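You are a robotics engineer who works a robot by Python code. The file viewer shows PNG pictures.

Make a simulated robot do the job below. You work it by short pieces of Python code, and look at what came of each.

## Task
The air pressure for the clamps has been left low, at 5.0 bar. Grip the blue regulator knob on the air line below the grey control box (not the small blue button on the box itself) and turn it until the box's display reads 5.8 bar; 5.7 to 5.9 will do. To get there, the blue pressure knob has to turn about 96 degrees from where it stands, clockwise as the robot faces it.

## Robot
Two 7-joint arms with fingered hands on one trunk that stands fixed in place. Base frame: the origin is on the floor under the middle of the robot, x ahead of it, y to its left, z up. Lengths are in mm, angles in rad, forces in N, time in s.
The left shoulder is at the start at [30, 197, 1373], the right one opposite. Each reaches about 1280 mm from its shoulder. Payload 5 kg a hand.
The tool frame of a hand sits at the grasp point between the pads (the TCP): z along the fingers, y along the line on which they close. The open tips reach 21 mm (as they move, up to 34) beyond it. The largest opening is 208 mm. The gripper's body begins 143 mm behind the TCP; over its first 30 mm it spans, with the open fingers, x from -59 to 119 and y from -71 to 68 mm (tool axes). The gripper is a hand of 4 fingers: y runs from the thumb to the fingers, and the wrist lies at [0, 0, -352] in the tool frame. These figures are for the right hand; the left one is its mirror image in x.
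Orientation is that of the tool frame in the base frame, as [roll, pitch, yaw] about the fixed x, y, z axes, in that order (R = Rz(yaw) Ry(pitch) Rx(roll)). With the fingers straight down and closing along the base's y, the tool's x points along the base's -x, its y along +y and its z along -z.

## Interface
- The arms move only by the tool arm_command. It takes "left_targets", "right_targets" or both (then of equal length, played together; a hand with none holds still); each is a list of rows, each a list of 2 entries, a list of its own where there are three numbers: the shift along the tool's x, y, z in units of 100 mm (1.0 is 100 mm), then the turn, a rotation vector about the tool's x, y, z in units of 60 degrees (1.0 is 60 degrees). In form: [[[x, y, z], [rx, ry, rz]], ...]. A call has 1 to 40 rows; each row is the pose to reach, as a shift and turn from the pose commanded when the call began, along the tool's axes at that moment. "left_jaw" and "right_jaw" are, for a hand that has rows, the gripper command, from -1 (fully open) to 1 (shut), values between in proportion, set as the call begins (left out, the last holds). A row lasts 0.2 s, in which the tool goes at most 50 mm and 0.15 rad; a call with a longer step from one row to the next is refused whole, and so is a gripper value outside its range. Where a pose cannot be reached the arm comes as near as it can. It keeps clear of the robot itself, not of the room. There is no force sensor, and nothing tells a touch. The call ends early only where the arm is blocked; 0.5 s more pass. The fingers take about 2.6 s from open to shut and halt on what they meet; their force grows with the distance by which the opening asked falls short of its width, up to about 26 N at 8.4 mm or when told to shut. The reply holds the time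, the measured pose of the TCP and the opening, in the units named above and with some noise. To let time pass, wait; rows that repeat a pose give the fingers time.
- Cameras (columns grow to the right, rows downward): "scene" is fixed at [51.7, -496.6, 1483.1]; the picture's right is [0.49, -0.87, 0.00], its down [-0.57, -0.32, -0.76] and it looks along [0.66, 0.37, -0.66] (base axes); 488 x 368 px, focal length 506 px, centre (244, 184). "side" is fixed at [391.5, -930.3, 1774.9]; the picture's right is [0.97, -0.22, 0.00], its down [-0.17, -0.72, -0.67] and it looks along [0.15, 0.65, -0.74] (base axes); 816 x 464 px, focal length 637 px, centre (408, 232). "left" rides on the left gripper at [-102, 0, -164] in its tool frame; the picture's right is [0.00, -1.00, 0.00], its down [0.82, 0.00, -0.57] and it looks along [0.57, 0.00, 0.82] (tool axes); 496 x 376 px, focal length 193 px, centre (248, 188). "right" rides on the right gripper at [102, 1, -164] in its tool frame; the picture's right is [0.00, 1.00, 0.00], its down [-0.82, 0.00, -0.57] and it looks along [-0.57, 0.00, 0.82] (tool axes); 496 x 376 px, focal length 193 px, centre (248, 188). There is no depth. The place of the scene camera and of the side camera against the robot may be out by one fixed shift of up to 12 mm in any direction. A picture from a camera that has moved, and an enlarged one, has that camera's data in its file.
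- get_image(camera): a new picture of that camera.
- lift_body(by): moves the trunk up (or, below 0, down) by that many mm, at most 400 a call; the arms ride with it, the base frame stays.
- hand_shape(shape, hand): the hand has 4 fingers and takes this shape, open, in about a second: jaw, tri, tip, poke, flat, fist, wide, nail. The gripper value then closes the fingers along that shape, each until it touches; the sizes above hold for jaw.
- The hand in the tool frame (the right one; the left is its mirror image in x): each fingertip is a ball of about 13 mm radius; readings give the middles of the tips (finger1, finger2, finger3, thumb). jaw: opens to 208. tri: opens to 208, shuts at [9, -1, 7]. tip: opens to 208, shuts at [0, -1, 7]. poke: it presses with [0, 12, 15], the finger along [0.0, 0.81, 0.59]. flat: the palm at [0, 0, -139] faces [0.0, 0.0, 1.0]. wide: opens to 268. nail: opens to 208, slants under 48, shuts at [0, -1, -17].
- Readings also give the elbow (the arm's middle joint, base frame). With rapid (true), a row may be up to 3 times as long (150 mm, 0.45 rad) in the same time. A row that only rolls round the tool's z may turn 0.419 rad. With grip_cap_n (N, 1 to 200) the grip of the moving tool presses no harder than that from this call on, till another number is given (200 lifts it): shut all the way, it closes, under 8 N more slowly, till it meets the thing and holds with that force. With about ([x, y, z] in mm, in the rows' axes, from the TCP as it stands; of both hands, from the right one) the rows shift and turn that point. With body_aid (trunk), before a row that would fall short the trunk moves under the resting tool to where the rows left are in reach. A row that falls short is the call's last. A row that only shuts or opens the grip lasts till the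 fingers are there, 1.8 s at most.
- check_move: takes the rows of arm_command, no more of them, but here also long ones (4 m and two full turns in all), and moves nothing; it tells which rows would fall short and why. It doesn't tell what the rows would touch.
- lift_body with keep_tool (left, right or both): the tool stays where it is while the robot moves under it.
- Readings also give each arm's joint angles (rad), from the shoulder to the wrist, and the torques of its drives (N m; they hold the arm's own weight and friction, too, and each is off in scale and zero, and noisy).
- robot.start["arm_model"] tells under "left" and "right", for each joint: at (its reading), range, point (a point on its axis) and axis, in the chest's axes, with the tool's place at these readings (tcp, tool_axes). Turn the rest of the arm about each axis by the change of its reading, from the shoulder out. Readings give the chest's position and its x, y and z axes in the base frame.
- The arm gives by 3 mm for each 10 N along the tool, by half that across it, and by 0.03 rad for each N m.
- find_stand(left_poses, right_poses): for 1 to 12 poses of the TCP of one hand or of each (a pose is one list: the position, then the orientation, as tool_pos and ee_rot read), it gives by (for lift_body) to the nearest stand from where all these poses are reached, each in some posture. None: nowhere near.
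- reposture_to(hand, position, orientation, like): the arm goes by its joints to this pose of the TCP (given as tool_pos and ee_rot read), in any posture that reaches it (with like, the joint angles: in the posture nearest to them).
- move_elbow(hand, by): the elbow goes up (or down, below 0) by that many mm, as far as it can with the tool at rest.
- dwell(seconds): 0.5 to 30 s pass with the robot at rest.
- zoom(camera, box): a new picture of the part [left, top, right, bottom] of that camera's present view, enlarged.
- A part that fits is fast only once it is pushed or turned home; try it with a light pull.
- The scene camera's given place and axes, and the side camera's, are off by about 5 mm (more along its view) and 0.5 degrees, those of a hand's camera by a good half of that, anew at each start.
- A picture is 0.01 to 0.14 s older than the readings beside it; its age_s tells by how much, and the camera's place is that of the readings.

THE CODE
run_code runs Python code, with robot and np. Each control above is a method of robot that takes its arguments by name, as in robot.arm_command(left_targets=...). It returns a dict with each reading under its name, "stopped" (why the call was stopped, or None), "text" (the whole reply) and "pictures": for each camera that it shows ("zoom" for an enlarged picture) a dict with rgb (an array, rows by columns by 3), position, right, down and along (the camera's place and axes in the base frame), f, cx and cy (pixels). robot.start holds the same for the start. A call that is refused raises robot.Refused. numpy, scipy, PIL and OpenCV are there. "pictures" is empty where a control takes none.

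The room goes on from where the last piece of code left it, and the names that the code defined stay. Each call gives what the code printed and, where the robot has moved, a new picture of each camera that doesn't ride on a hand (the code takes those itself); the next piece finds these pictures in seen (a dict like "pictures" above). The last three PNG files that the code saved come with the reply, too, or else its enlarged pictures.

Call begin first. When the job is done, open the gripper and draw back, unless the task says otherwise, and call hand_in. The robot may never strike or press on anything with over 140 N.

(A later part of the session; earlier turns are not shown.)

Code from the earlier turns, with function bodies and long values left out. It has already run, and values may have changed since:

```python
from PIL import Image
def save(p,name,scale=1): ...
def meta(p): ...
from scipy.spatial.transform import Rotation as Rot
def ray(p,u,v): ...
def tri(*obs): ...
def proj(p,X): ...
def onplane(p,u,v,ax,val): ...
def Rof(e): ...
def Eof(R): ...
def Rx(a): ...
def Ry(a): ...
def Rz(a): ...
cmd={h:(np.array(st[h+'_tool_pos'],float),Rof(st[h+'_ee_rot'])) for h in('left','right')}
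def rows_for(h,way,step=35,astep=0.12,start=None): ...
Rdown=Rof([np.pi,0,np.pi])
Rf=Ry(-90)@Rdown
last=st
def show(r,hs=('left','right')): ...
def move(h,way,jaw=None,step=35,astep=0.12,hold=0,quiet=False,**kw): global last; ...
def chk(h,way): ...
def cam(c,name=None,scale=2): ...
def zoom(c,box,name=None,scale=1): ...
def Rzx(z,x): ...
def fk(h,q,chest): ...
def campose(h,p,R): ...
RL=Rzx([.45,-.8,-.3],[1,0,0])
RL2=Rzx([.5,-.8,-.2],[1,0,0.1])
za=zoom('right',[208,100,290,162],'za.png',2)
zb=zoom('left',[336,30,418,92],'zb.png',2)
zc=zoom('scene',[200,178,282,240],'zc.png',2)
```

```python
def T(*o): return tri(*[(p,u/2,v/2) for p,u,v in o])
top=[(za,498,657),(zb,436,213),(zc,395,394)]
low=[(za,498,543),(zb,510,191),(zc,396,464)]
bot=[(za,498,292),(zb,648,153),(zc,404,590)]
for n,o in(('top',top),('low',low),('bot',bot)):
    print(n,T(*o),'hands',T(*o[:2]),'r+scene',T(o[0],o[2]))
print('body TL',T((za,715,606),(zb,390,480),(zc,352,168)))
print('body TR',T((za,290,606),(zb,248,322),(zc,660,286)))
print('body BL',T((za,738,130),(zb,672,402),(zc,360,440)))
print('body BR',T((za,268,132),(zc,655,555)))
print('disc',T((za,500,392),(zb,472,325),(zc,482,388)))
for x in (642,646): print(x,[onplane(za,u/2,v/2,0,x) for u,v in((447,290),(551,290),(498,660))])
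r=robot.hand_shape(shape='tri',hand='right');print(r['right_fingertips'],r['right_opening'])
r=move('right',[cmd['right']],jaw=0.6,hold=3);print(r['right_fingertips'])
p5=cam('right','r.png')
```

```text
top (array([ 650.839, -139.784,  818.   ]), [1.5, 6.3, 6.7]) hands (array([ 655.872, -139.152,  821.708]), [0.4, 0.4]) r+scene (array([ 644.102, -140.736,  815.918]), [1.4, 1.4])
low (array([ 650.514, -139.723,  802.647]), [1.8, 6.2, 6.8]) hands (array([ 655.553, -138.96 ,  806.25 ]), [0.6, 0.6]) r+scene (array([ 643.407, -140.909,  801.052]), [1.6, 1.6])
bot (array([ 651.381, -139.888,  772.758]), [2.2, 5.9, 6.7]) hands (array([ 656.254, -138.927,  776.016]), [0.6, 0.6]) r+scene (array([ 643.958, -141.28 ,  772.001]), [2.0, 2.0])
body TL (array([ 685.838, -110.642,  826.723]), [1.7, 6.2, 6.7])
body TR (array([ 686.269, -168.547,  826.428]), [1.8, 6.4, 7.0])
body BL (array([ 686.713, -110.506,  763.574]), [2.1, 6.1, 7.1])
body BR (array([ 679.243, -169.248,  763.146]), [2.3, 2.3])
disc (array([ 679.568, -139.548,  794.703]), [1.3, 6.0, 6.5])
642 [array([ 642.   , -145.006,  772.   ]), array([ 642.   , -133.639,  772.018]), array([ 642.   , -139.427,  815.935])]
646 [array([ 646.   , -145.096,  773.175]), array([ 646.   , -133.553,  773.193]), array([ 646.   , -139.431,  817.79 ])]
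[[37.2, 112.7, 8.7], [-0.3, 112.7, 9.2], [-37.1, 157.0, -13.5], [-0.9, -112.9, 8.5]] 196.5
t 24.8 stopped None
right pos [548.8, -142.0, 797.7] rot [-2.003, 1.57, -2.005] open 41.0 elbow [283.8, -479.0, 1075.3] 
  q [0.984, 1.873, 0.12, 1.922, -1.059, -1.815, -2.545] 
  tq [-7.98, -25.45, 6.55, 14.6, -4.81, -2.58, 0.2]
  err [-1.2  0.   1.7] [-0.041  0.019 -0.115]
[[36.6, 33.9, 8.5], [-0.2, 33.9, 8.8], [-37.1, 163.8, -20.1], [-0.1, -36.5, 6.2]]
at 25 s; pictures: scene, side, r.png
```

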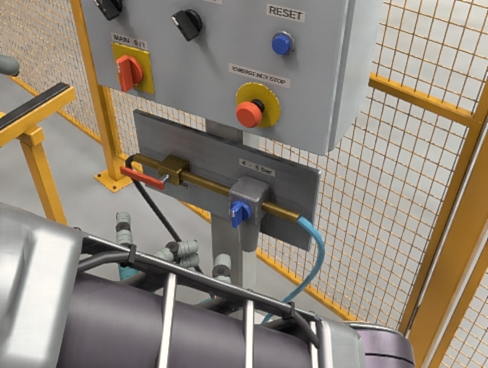

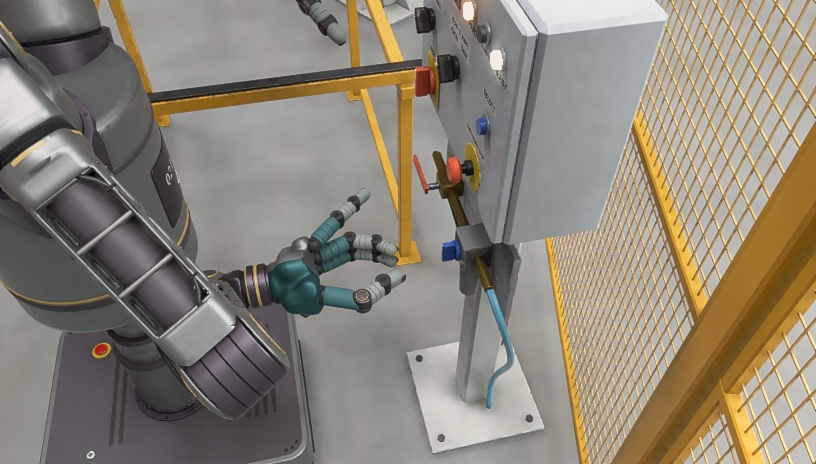

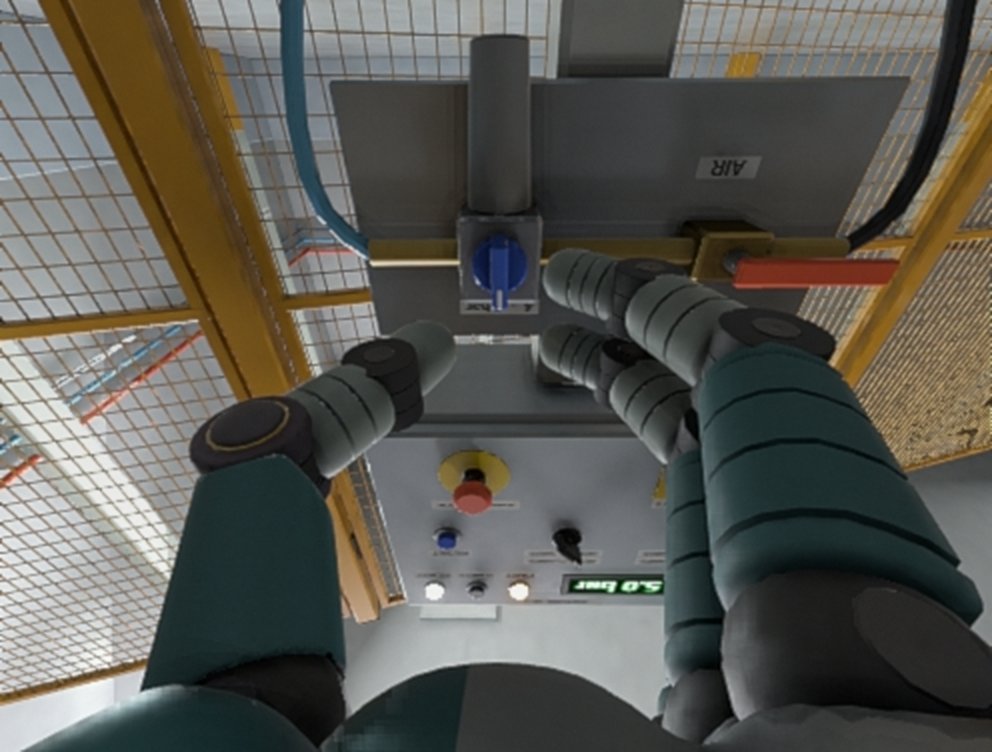

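```python
r=robot.hand_shape(shape='jaw',hand='right')
views=[]
def zat(c,X,w=82,name=None,scale=2):
    p=cam(c);u,v=proj(p,X);h=w*p['rgb'].shape[0]/p['rgb'].shape[1]
    u=min(max(u,w/2),p['rgb'].shape[1]-w/2);v=min(max(v,h/2),p['rgb'].shape[0]-h/2)
    return zoom(c,[u-w/2,v-h/2,u+w/2,v+h/2],name,scale)
K=np.array([655,-140,796.])
for i,p in enumerate(([570,-230,830],[570,-70,830])):
    move('right',[(p,Rf)],jaw=-0.3,hold=2)
    views.append(zat('right',K,name=f'v{i}.png'))
```

```text
t 27.3 stopped None
right pos [568.5, -227.8, 831.3] rot [-2.494, 1.569, -2.494] open 141.5 elbow [278.1, -539.2, 1146.2] 
  q [1.023, 1.684, 0.099, 2.0, -1.058, -1.765, -2.442] 
  tq [-8.19, -31.39, 7.38, 13.74, -4.31, -3.02, 0.17]
  err [-1.5  2.2  1.3] [-0.062  0.082 -0.   ]
t 29.1 stopped None
right pos [567.5, -68.8, 831.0] rot [-2.094, 1.57, -2.098] open 134.9 elbow [307.4, -435.2, 1061.3] 
  q [0.897, 1.934, 0.225, 1.963, -0.997, -1.838, -2.672] 
  tq [-9.82, -22.72, 9.21, 15.52, -5.17, -2.09, 0.23]
  err [-2.5  1.2  1. ] [-0.039  0.023 -0.229]
at 29 s; pictures: scene, side, v0.png, v1.png
```

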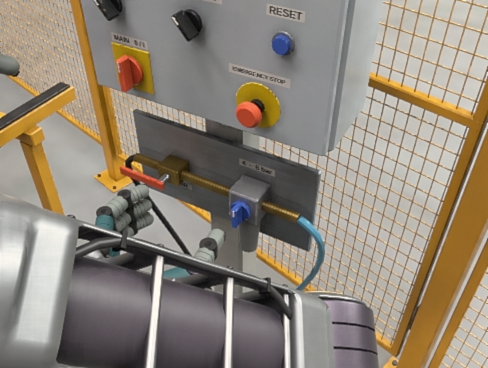

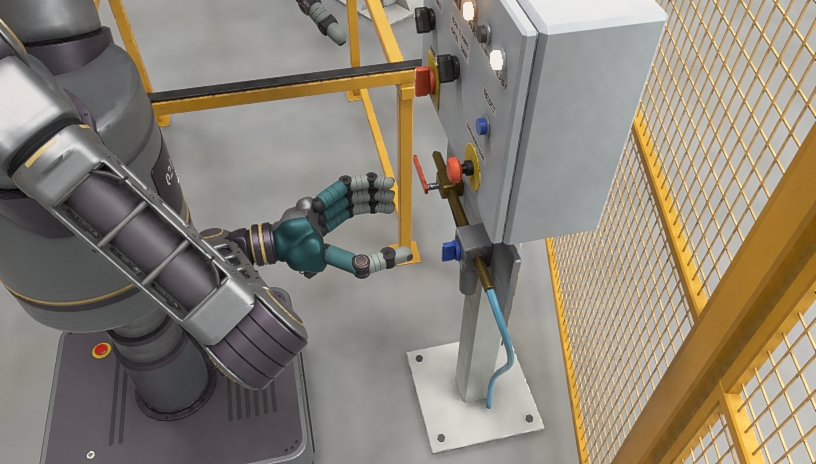

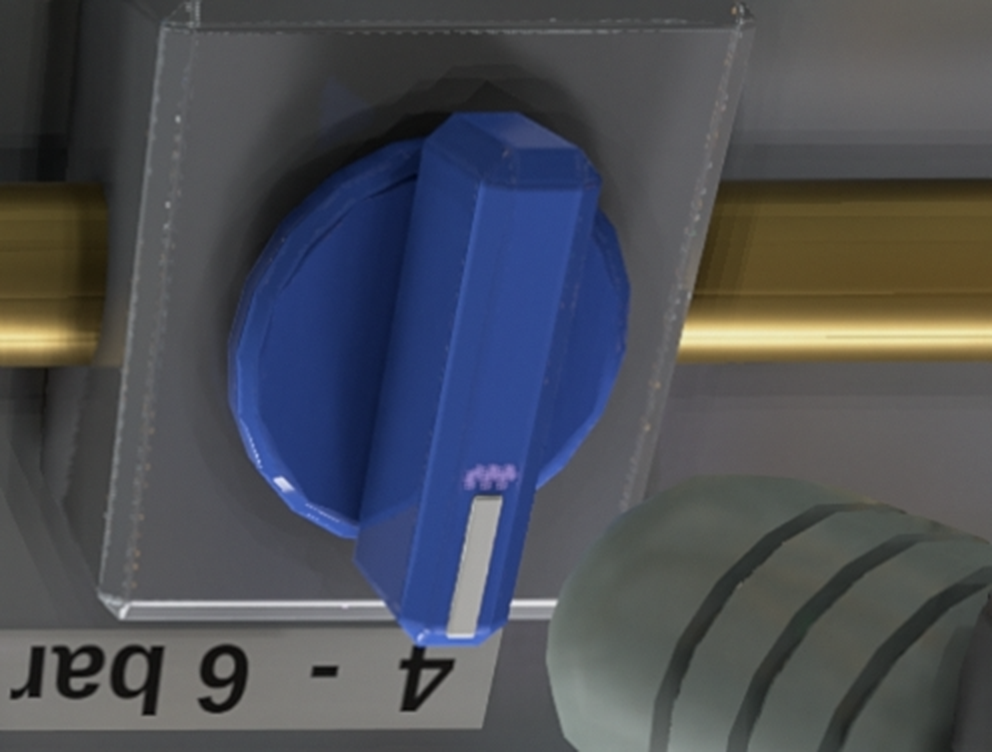

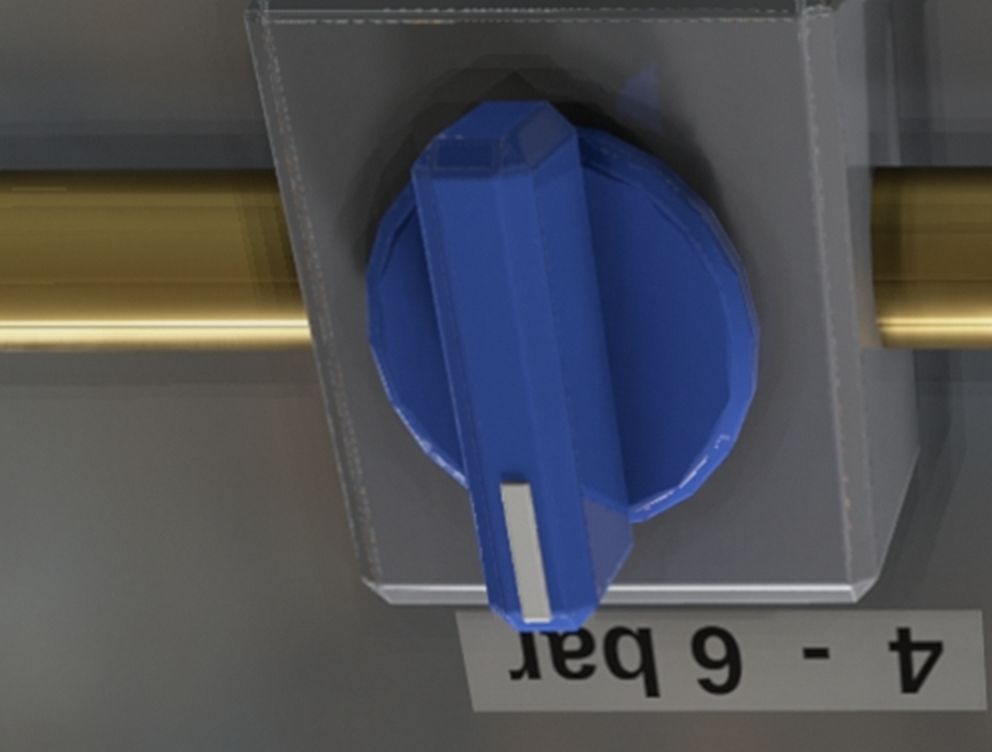

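```python
v0,v1=views
print('mark top',T((za,498,657),(v0,461,635),(v1,537,619)))
print('mark low',T((za,498,543),(v0,489,497),(v1,515,484)))
print('blade bot',T((za,498,292),(v0,548,189),(v1,462,178)))
print('body TL',T((za,715,606),(v1,848,584)))
print('body TR',T((za,290,606),(v0,125,600),(v1,383,586)))
print('body BL',T((za,738,130),(v0,734,32),(v1,805,20)))
print('body BR',T((za,268,132),(v0,195,33),(v1,272,22)))
print('disc',T((za,500,392),(v0,436,345),(v1,556,328)))
print('blade root',T((v0,356,540),(zc,498,335)),T((v1,630,512),(zb,398,348)))
```

```text
mark top (array([ 652.49 , -139.504,  821.742]), [1.2, 1.1, 0.2])
mark low (array([ 652.578, -139.501,  806.823]), [1.3, 1.1, 0.3])
blade bot (array([ 652.752, -139.719,  776.689]), [1.3, 1.1, 0.4])
body TL (array([ 685.185, -109.72 ,  828.726]), [0.8, 0.8])
body TR (array([ 689.493, -168.762,  831.019]), [1.2, 0.9, 0.3])
body BL (array([ 689.503, -109.802,  767.648]), [1.3, 1.2, 0.4])
body BR (array([ 689.529, -168.431,  767.701]), [1.3, 1.1, 0.4])
disc (array([ 679.044, -139.421,  797.497]), [1.6, 1.5, 0.4])
blade root (array([ 663.689, -149.526,  815.981]), [0.5, 0.5]) (array([ 680.98 , -134.718,  819.239]), [0.0, 0.0])
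at 29 s; pictures: none, as the robot has not moved
```

```python
P0=np.array([600,-139.5,798.])
move('right',[([575,-139.5,798],Rf),(P0,Rf)],jaw=0.55,hold=2)
ra=last; wa=zat('right',K,name='wa.png')
move('right',[(P0,Rx(100)@Rf)],hold=2)
rb=last; wb=zat('right',K,name='wb.png')
p=cam('right','r.png')
```

```text
t 30.8 stopped None
right pos [600.1, -137.9, 800.7] rot [-2.107, 1.569, -2.11] open 51.3 elbow [302.2, -473.1, 1088.4] 
  q [0.937, 1.85, 0.19, 1.883, -0.99, -1.756, -2.519] 
  tq [-9.22, -27.77, 8.95, 14.0, -4.67, -2.79, 0.06]
  err [0.1 1.6 2.7] [-0.088  0.053 -0.172]
t 34.8 stopped None
right pos [599.9, -138.0, 800.4] rot [1.573, -0.172, 1.572] open 46.5 elbow [192.4, -503.7, 1042.8] 
  q [1.22, 1.922, 0.328, 1.881, -1.196, -1.487, -0.909] 
  tq [-7.69, -22.12, 9.51, 16.74, -5.0, -2.18, 0.0]
  err [-0.1  1.5  2.4] [-0.145  0.124  0.091]
at 35 s; pictures: scene, side, wa.png, wb.png, r.png
```

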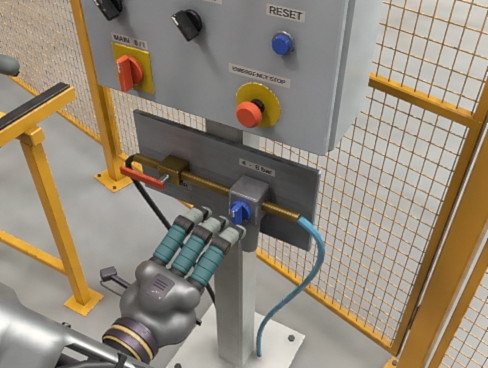

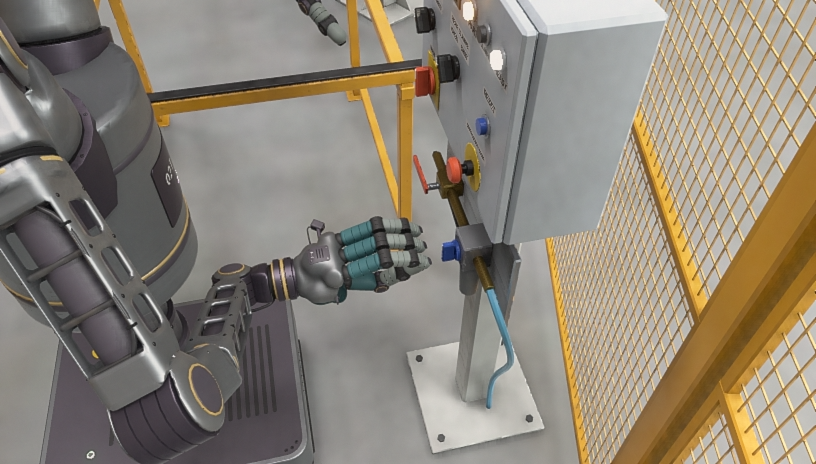

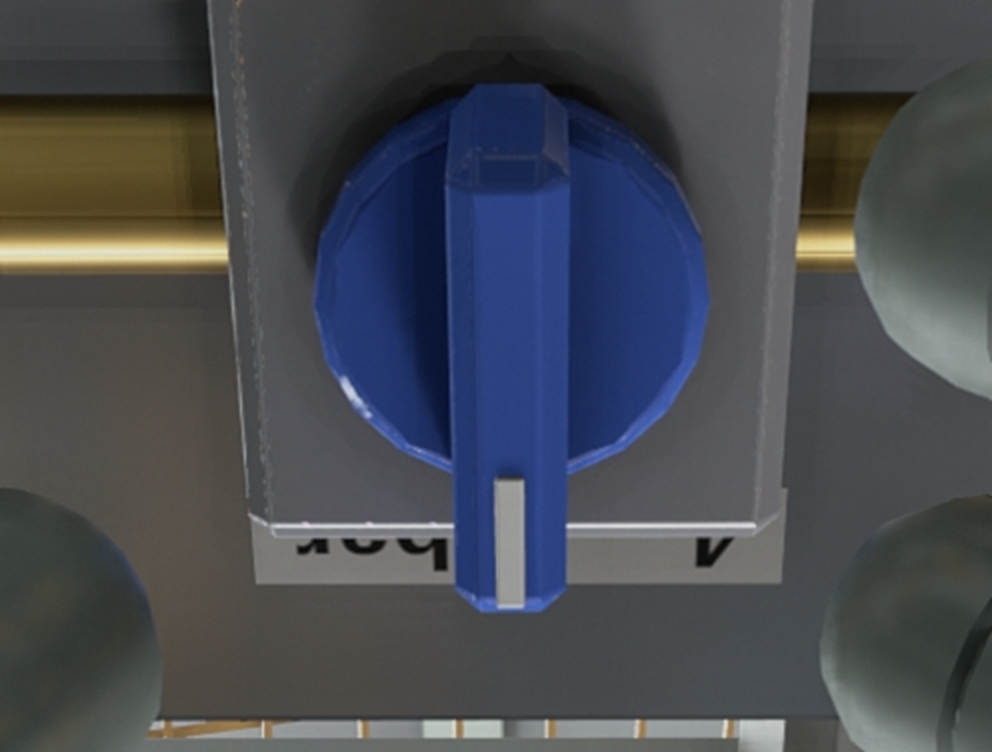

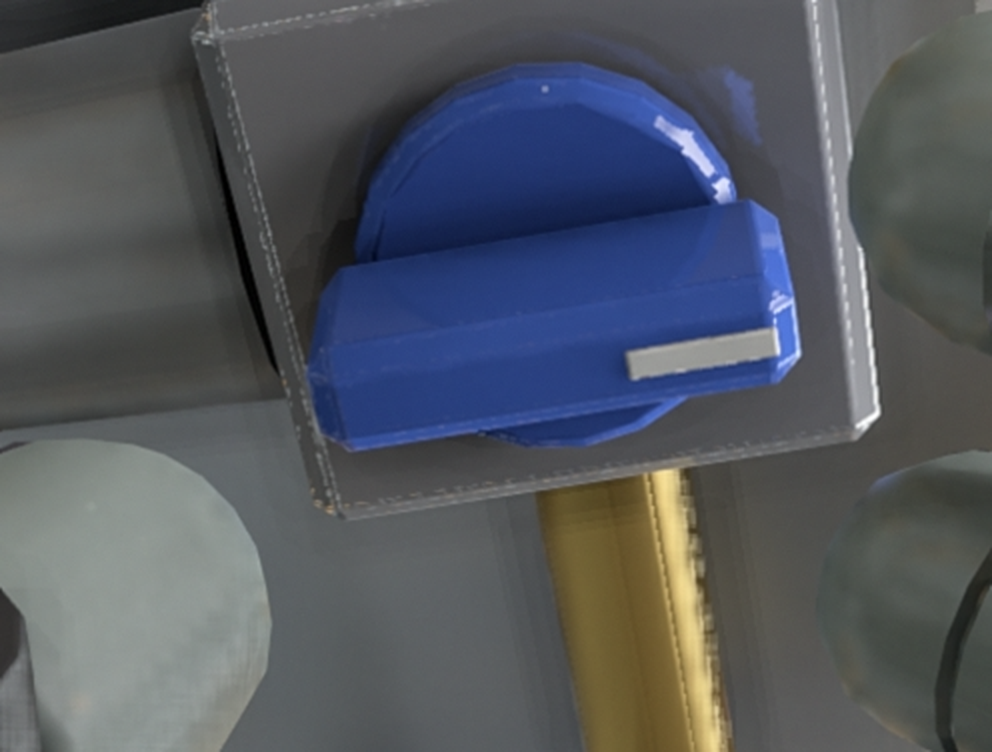

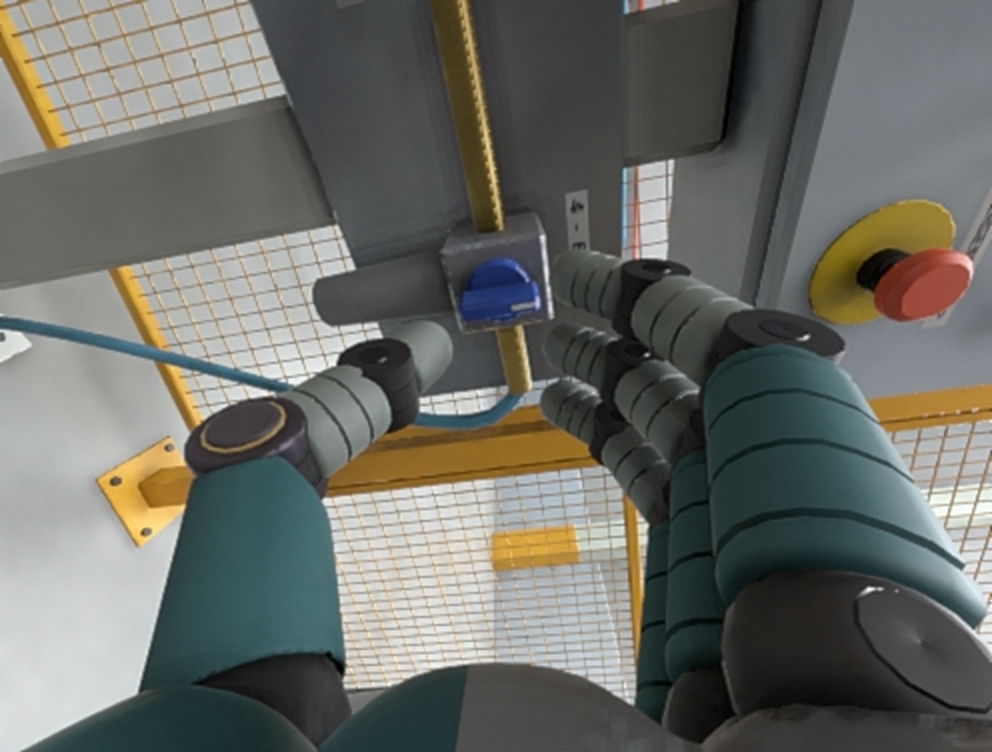

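```python
from scipy.optimize import least_squares
obs={'top':[(za,498,657),(v0,461,635),(v1,537,619),(wa,510,605),(wb,777,342)],
'low':[(za,498,543),(v0,489,497),(v1,515,484),(wa,509,479),(wb,629,366)],
'bot':[(za,498,292),(v0,548,189),(v1,462,178),(wa,507,192),(wb,342,417)]}
for k,o in obs.items(): print(k,T(*o),T(*o[3:]))
def adj(p,x):
    B=np.c_[p['right'],p['down'],p['along']];B2=B@Rot.from_rotvec(x[3:6]).as_matrix()
    return dict(p,position=p['position']+B@x[:3],right=B2[:,0],down=B2[:,1],along=B2[:,2])
def res(x):
    r=list(x[:3]/2.5)+list(x[3:6]/0.005)
    for i,(k,o) in enumerate(obs.items()):
        for p,u,v in o: r+=list((proj(adj(p,x),x[6+3*i:9+3*i])-[u/2,v/2])/3)
    return r
s=least_squares(res,np.r_[np.zeros(6),652,-139,821,652,-139,806,652,-139,776]);print(s.x,s.cost)
move('right',[(P0,Rf)],hold=2)
print(last['right_fingertips'])
```

```text
top (array([ 654.126, -139.576,  822.937]), [1.6, 1.0, 0.8, 1.0, 2.4]) (array([ 655.143, -139.968,  824.064]), [1.6, 1.6])
low (array([ 654.104, -139.586,  807.848]), [1.7, 1.0, 0.7, 1.0, 2.3]) (array([ 655.06 , -139.966,  808.843]), [1.6, 1.6])
bot (array([ 654.255, -139.843,  777.484]), [1.6, 1.0, 0.8, 1.3, 2.7]) (array([ 655.301, -140.269,  778.303]), [1.9, 1.9])
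[  -2.497    0.229   -0.152   -0.004    0.003   -0.003  652.432 -141.008  823.046  652.422 -141.077  808.02   652.705 -141.477  777.809] 12.104043920943363
t 38.3 stopped None
right pos [598.3, -137.3, 798.7] rot [-1.894, 1.567, -1.898] open 46.5 elbow [295.7, -478.0, 1087.9] 
  q [0.949, 1.852, 0.197, 1.883, -1.0, -1.745, -2.525] 
  tq [-8.84, -26.65, 9.25, 13.12, -4.76, -2.78, 0.08]
  err [-1.7  2.2  0.7] [-0.206  0.069 -0.229]
[[37.4, 35.5, 7.5], [0.0, 35.8, 8.2], [-36.6, 35.3, 6.8], [-1.2, -37.5, 6.3]]
at 38 s; pictures: scene, side
```

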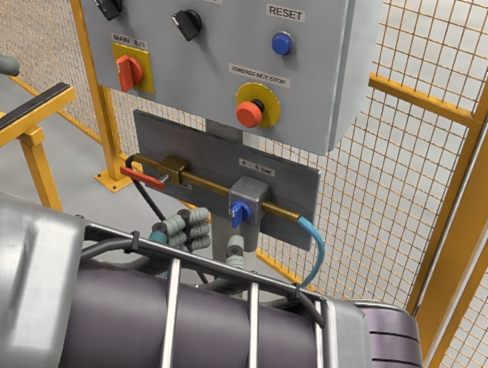

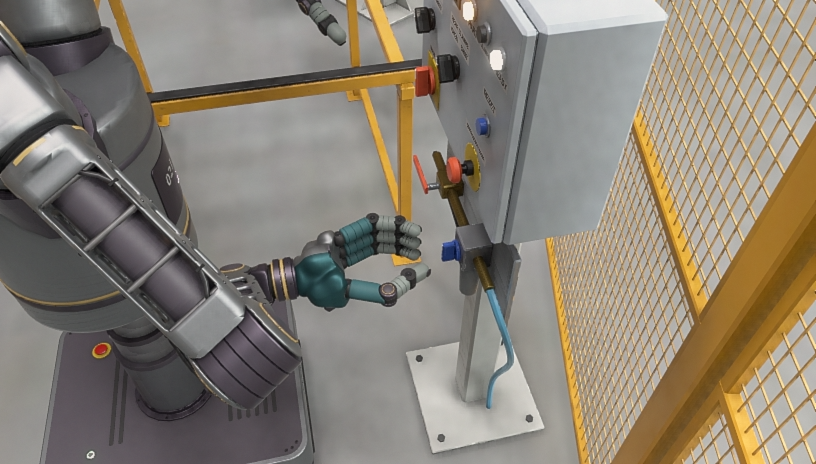

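```python
move('right',[([635,-141.5,798.7],Rf)],step=12,hold=1)
PG=np.array([655,-141.5,798.7])
move('right',[(PG,Rf)],step=7,hold=2)
print(last['right_fingertips'])
g1=zat('right',[660,-141,800],w=110,name='g1.png')
g2=zoom('side',[385,205,521,290],'g2.png')
g3=zat('left',[660,-141,800],name='g3.png')
```

```text
t 39.4 stopped None
right pos [633.8, -140.8, 801.3] rot [0.685, 1.569, 0.682] open 46.5 elbow [309.2, -473.1, 1094.0] 
  q [0.923, 1.836, 0.239, 1.847, -0.96, -1.7, -2.498] 
  tq [-11.03, -29.58, 10.12, 12.84, -4.65, -2.75, 0.11]
  err [-1.2  0.7  2.6] [ 0.065 -0.08  -0.172]
t 40.5 stopped None
right pos [652.7, -138.6, 800.9] rot [1.51, 1.567, 1.507] open 46.5 elbow [318.7, -469.2, 1100.6] 
  q [0.906, 1.829, 0.262, 1.824, -0.935, -1.674, -2.485] 
  tq [-9.94, -30.5, 10.66, 12.19, -4.57, -2.8, 0.05]
  err [-2.3  2.9  2.2] [ 0.217 -0.014 -0.172]
[[37.4, 35.5, 7.5], [0.0, 35.8, 8.2], [-36.6, 35.3, 6.8], [-1.2, -37.5, 6.3]]
at 41 s; pictures: scene, side, g1.png, g2.png, g3.png
```

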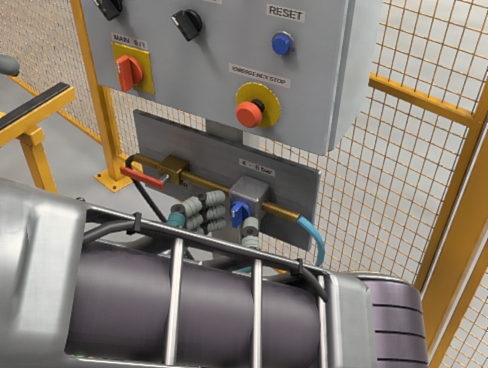

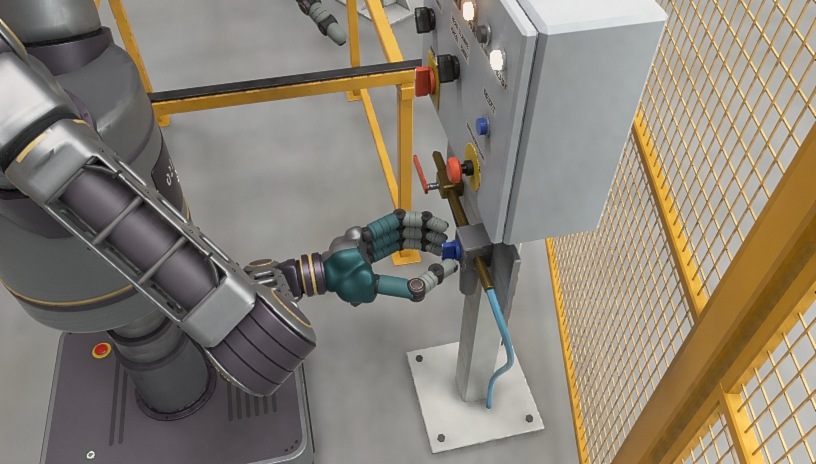

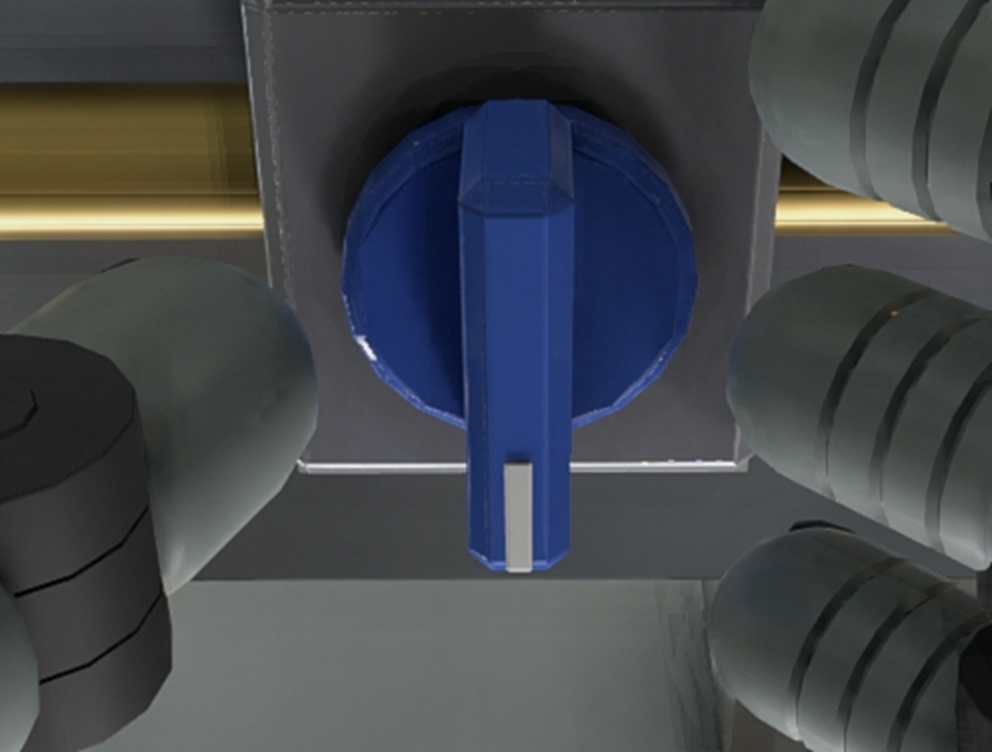

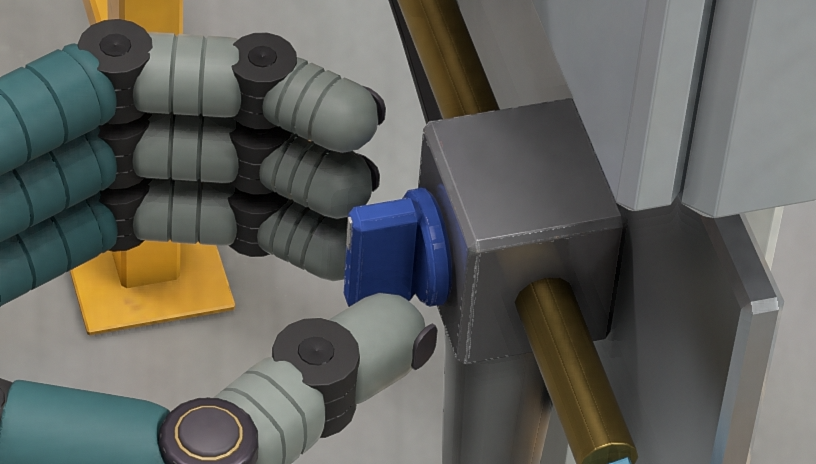

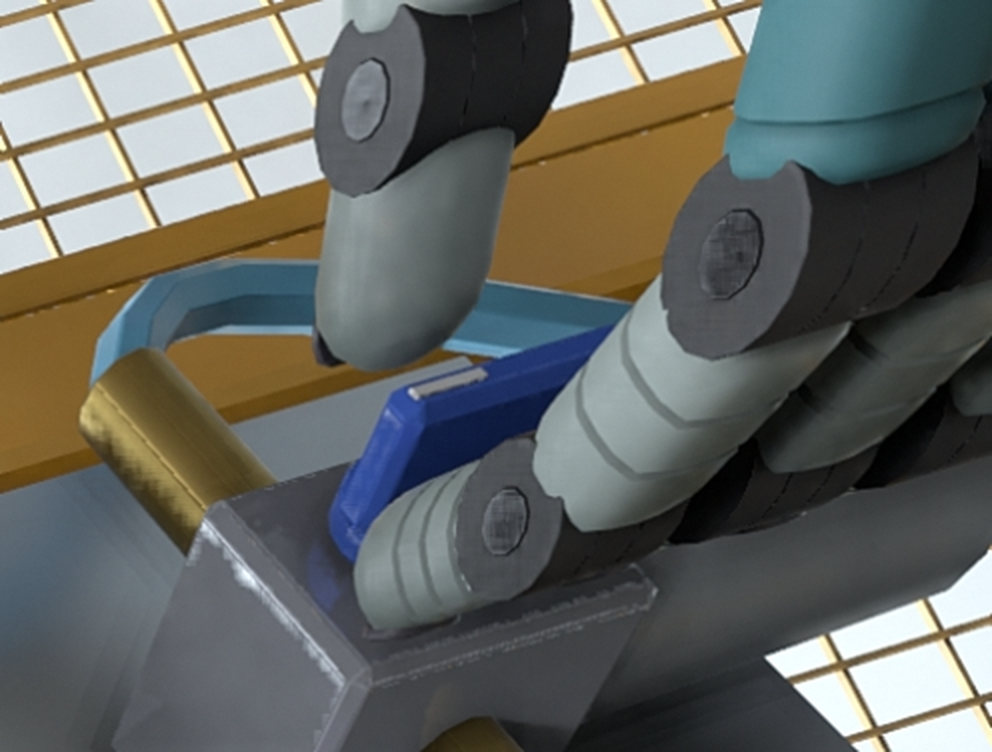

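```python
PG=np.array([657.5,-141.8,798.7])
move('right',[(PG,Rf)],hold=1)
r=move('right',[(PG,Rf)],jaw=1.0,hold=5)
print(r['right_fingertips'])
g1=zat('right',[660,-141,800],w=110,name='g1.png')
g2=zoom('side',[385,205,521,290],'g2.png')
def disp(name='d.png'):
    p=zoom('left',[150,120,270,230]);im=Image.fromarray(p['rgb'].astype(np.uint8)).rotate(-100,expand=True,resample=Image.BICUBIC);im.save(name)
disp()
```

```text
t 41.3 stopped None
right pos [655.9, -139.3, 800.0] rot [2.048, 1.57, 2.045] open 46.5 elbow [316.4, -466.9, 1101.0] 
  q [0.904, 1.827, 0.265, 1.82, -0.932, -1.67, -2.484] 
  tq [-10.66, -30.61, 10.28, 12.37, -4.62, -2.83, 0.1]
  err [-1.6  2.5  1.3] [ 0.041  0.021 -0.172]
t 44.6 stopped None
right pos [656.6, -141.6, 799.4] rot [-1.569, 1.57, -1.573] open 3.3 elbow [319.5, -467.2, 1099.3] 
  q [0.904, 1.826, 0.265, 1.82, -0.932, -1.669, -2.48] 
  tq [-13.54, -27.51, 10.29, 14.44, -5.84, -1.83, 0.06]
  err [-0.9  0.2  0.7] [-0.046  0.    -0.229]
[[36.9, 6.5, 6.0], [-0.3, 17.6, 8.2], [-37.3, 0.2, 4.4], [0.3, -16.2, 3.7]]
at 45 s; pictures: scene, side, g1.png, g2.png, d.png
```

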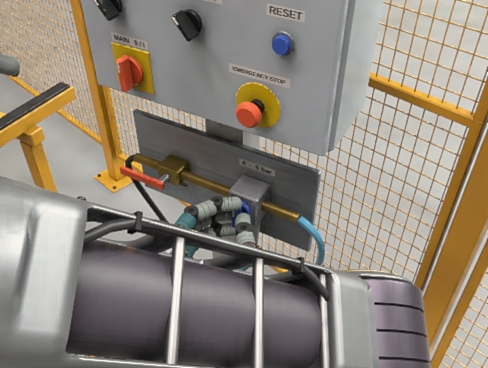

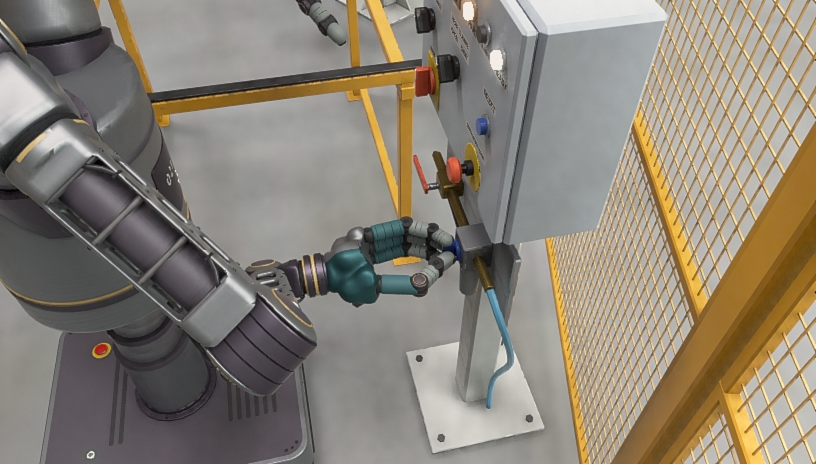

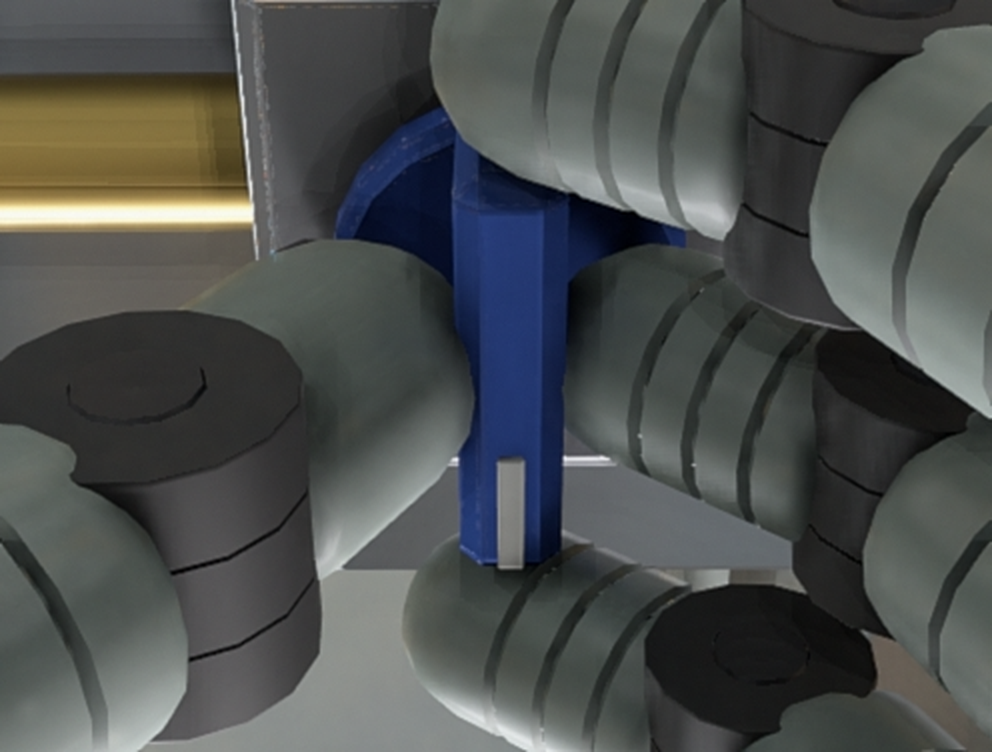

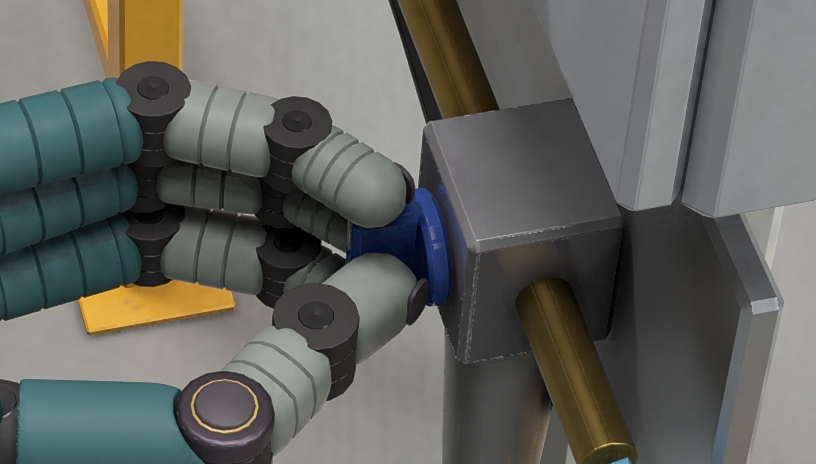

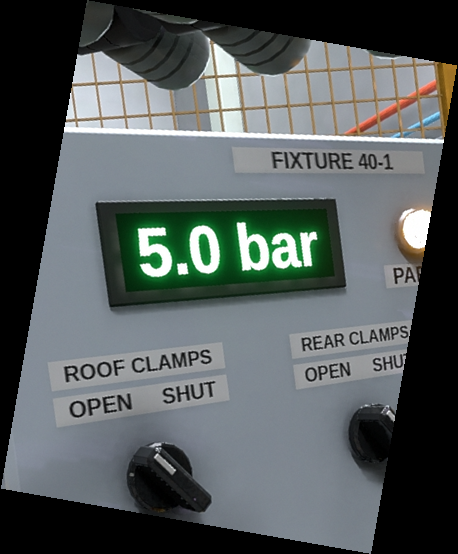

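```python
def look():
    a=zat('right',[660,-141,800],w=110)
    d=zoom('left',[150,120,270,230]);im=Image.fromarray(d['rgb'].astype(np.uint8)).rotate(-100,expand=False,resample=Image.BICUBIC)
    Image.fromarray(np.hstack([a['rgb'].astype(np.uint8),np.array(im)])).resize((1488,564),Image.LANCZOS).save('look.png')
r=move('right',[(PG,Rx(30)@Rf)],astep=0.06,hold=2);print(r['right_fingertips'])
look()
```

```text
t 46.9 stopped None
right pos [655.6, -142.6, 798.4] rot [1.572, 1.05, 1.576] open 2.9 elbow [281.9, -485.3, 1081.7] 
  q [1.011, 1.855, 0.323, 1.815, -1.019, -1.569, -2.018] 
  tq [-13.95, -26.52, 11.5, 16.14, -7.01, -2.39, 0.06]
  err [-1.9 -0.8 -0.3] [-0.161  0.034  0.238]
[[36.9, 6.5, 6.0], [-0.3, 17.6, 8.2], [-37.0, 1.5, 6.1], [0.3, -16.2, 3.7]]
at 47 s; pictures: scene, side, look.png
```

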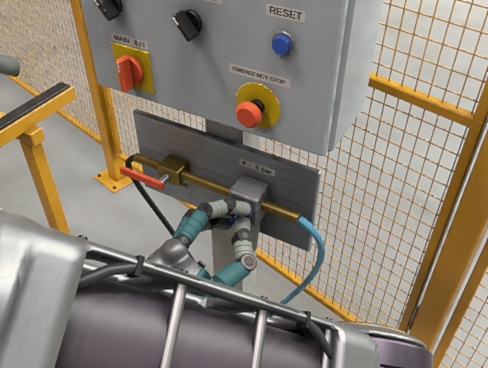

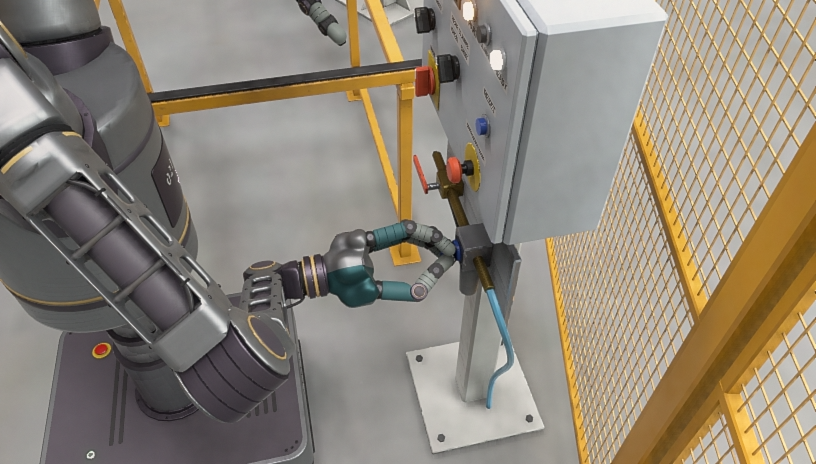

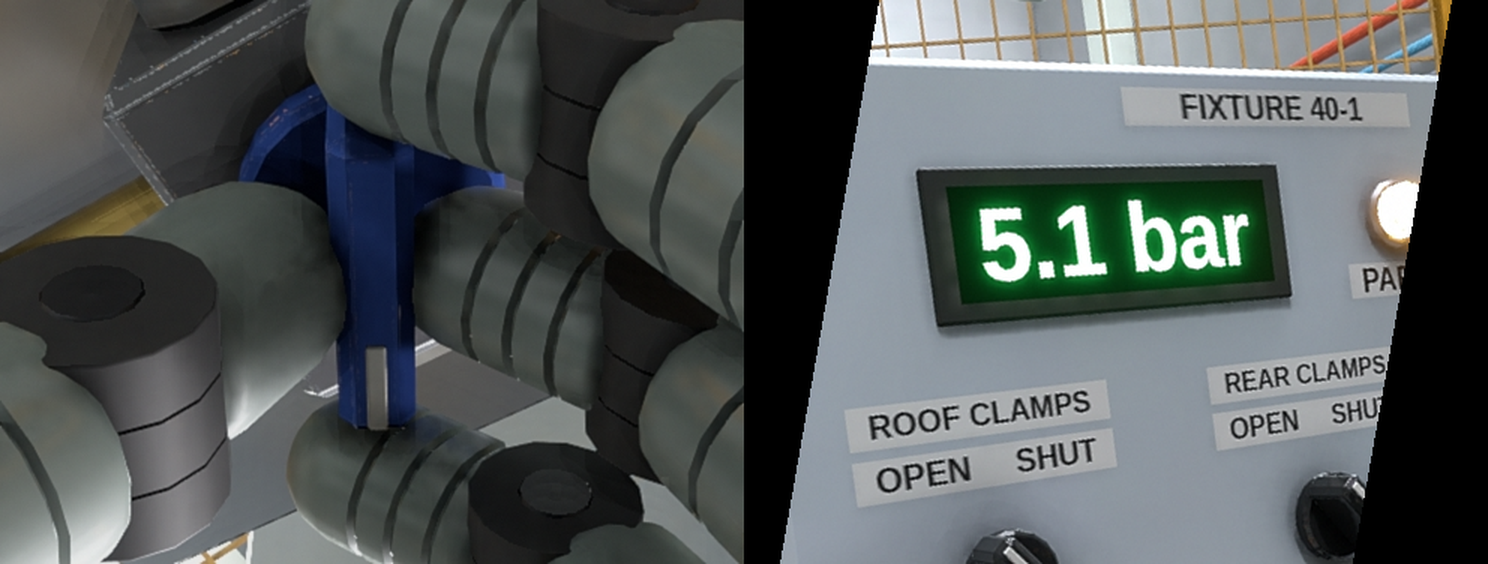

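```python
r=robot.dwell(seconds=4);print(r['t'])
look()
```

```text
50.9
at 51 s; pictures: scene, side, look.png
```

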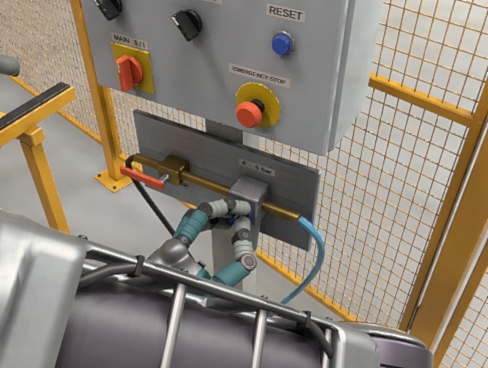

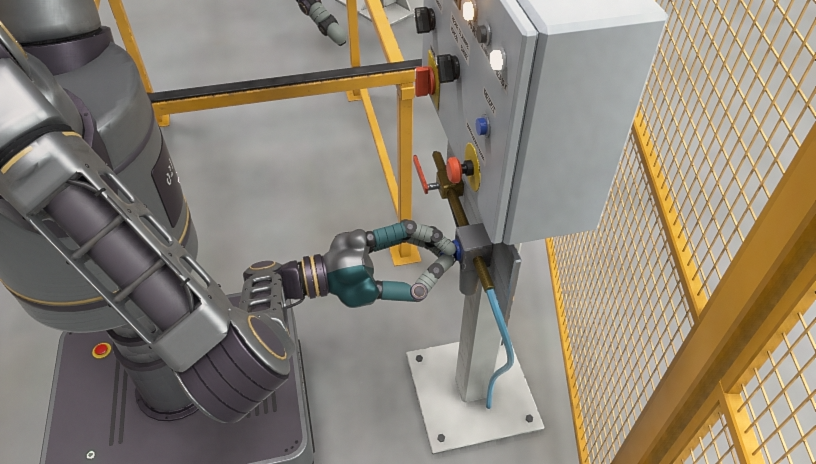

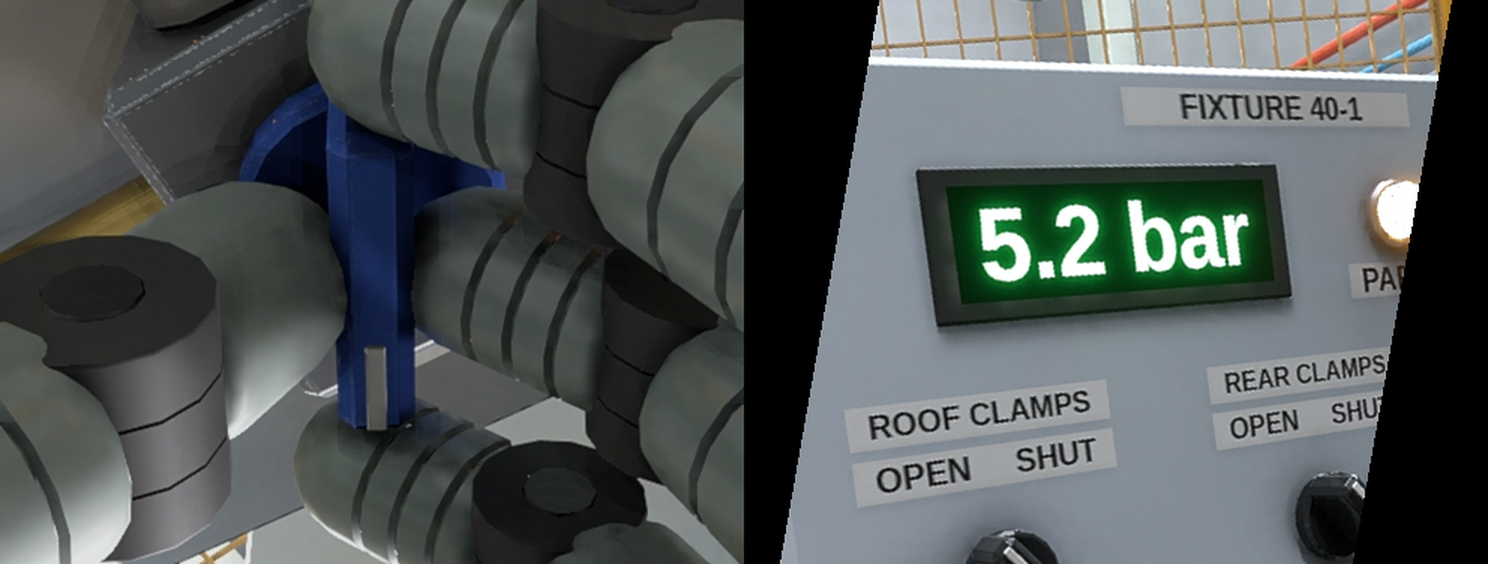

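```python
def pose(a):
    R=Rx(a)@Rf
    return (PG+R@[0,-1.2,0],R)
r=move('right',[pose(50),pose(70)],astep=0.06,hold=2);print(r['right_fingertips'])
robot.dwell(seconds=6)
look()
```

```text
t 53.8 stopped None
right pos [656.5, -141.3, 797.7] rot [1.569, 0.352, 1.572] open 3.0 elbow [237.2, -495.6, 1059.7] 
  q [1.119, 1.899, 0.387, 1.81, -1.105, -1.466, -1.377] 
  tq [-12.34, -24.41, 12.65, 17.85, -7.37, -2.4, -0.01]
  err [-1.     0.91   0.128] [-0.168 -0.097  0.104]
[[36.7, 5.7, 6.9], [-0.3, 17.6, 8.2], [-36.4, 2.6, 6.3], [0.3, -16.2, 3.7]]
at 60 s; pictures: scene, side, look.png
```

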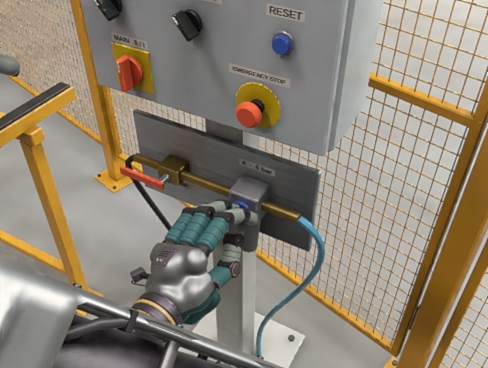

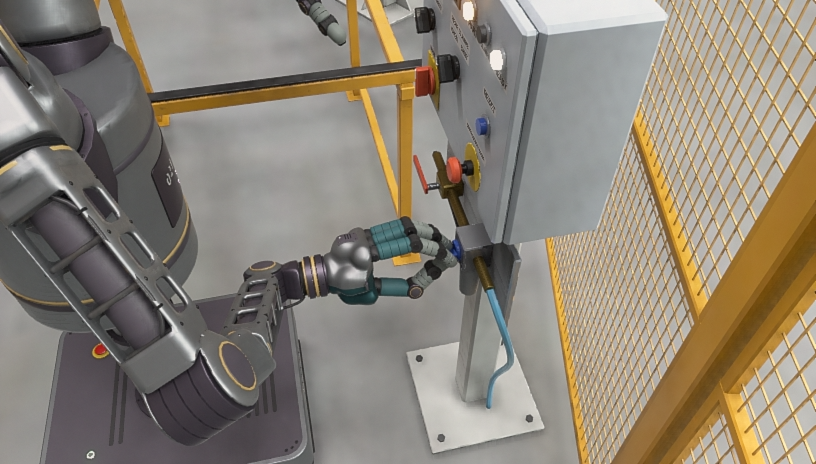

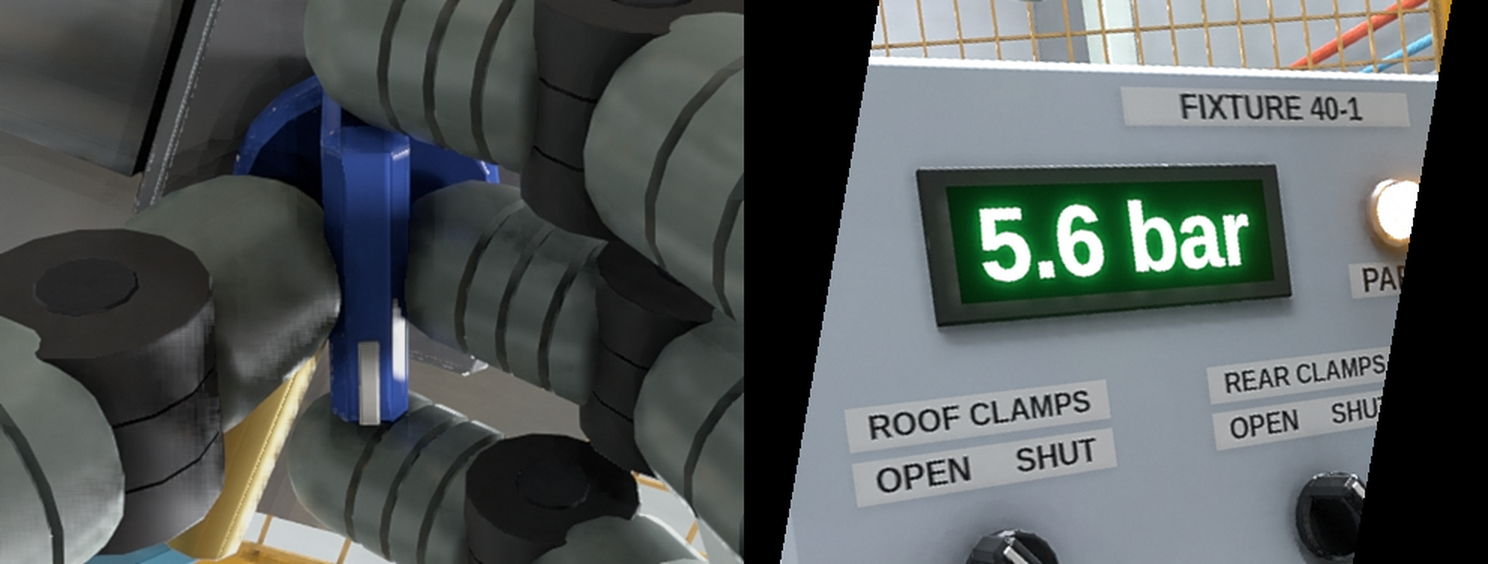

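```python
r=move('right',[pose(84),pose(97.3)],astep=0.05,hold=2);print(r['right_fingertips'])
robot.dwell(seconds=8)
look()
```

```text
t 62.5 stopped None
right pos [656.5, -139.2, 797.6] rot [1.57, -0.126, 1.572] open 3.0 elbow [208.2, -498.5, 1045.3] 
  q [1.19, 1.93, 0.428, 1.81, -1.155, -1.395, -0.935] 
  tq [-10.5, -22.97, 11.51, 18.57, -7.16, -2.8, -0.04]
  err [-1.     2.448  0.09 ] [-0.081 -0.045  0.063]
[[36.7, 6.9, 7.1], [-0.3, 17.6, 8.2], [-36.4, 2.6, 6.3], [0.3, -16.2, 3.7]]
at 71 s; pictures: scene, side, look.png
```

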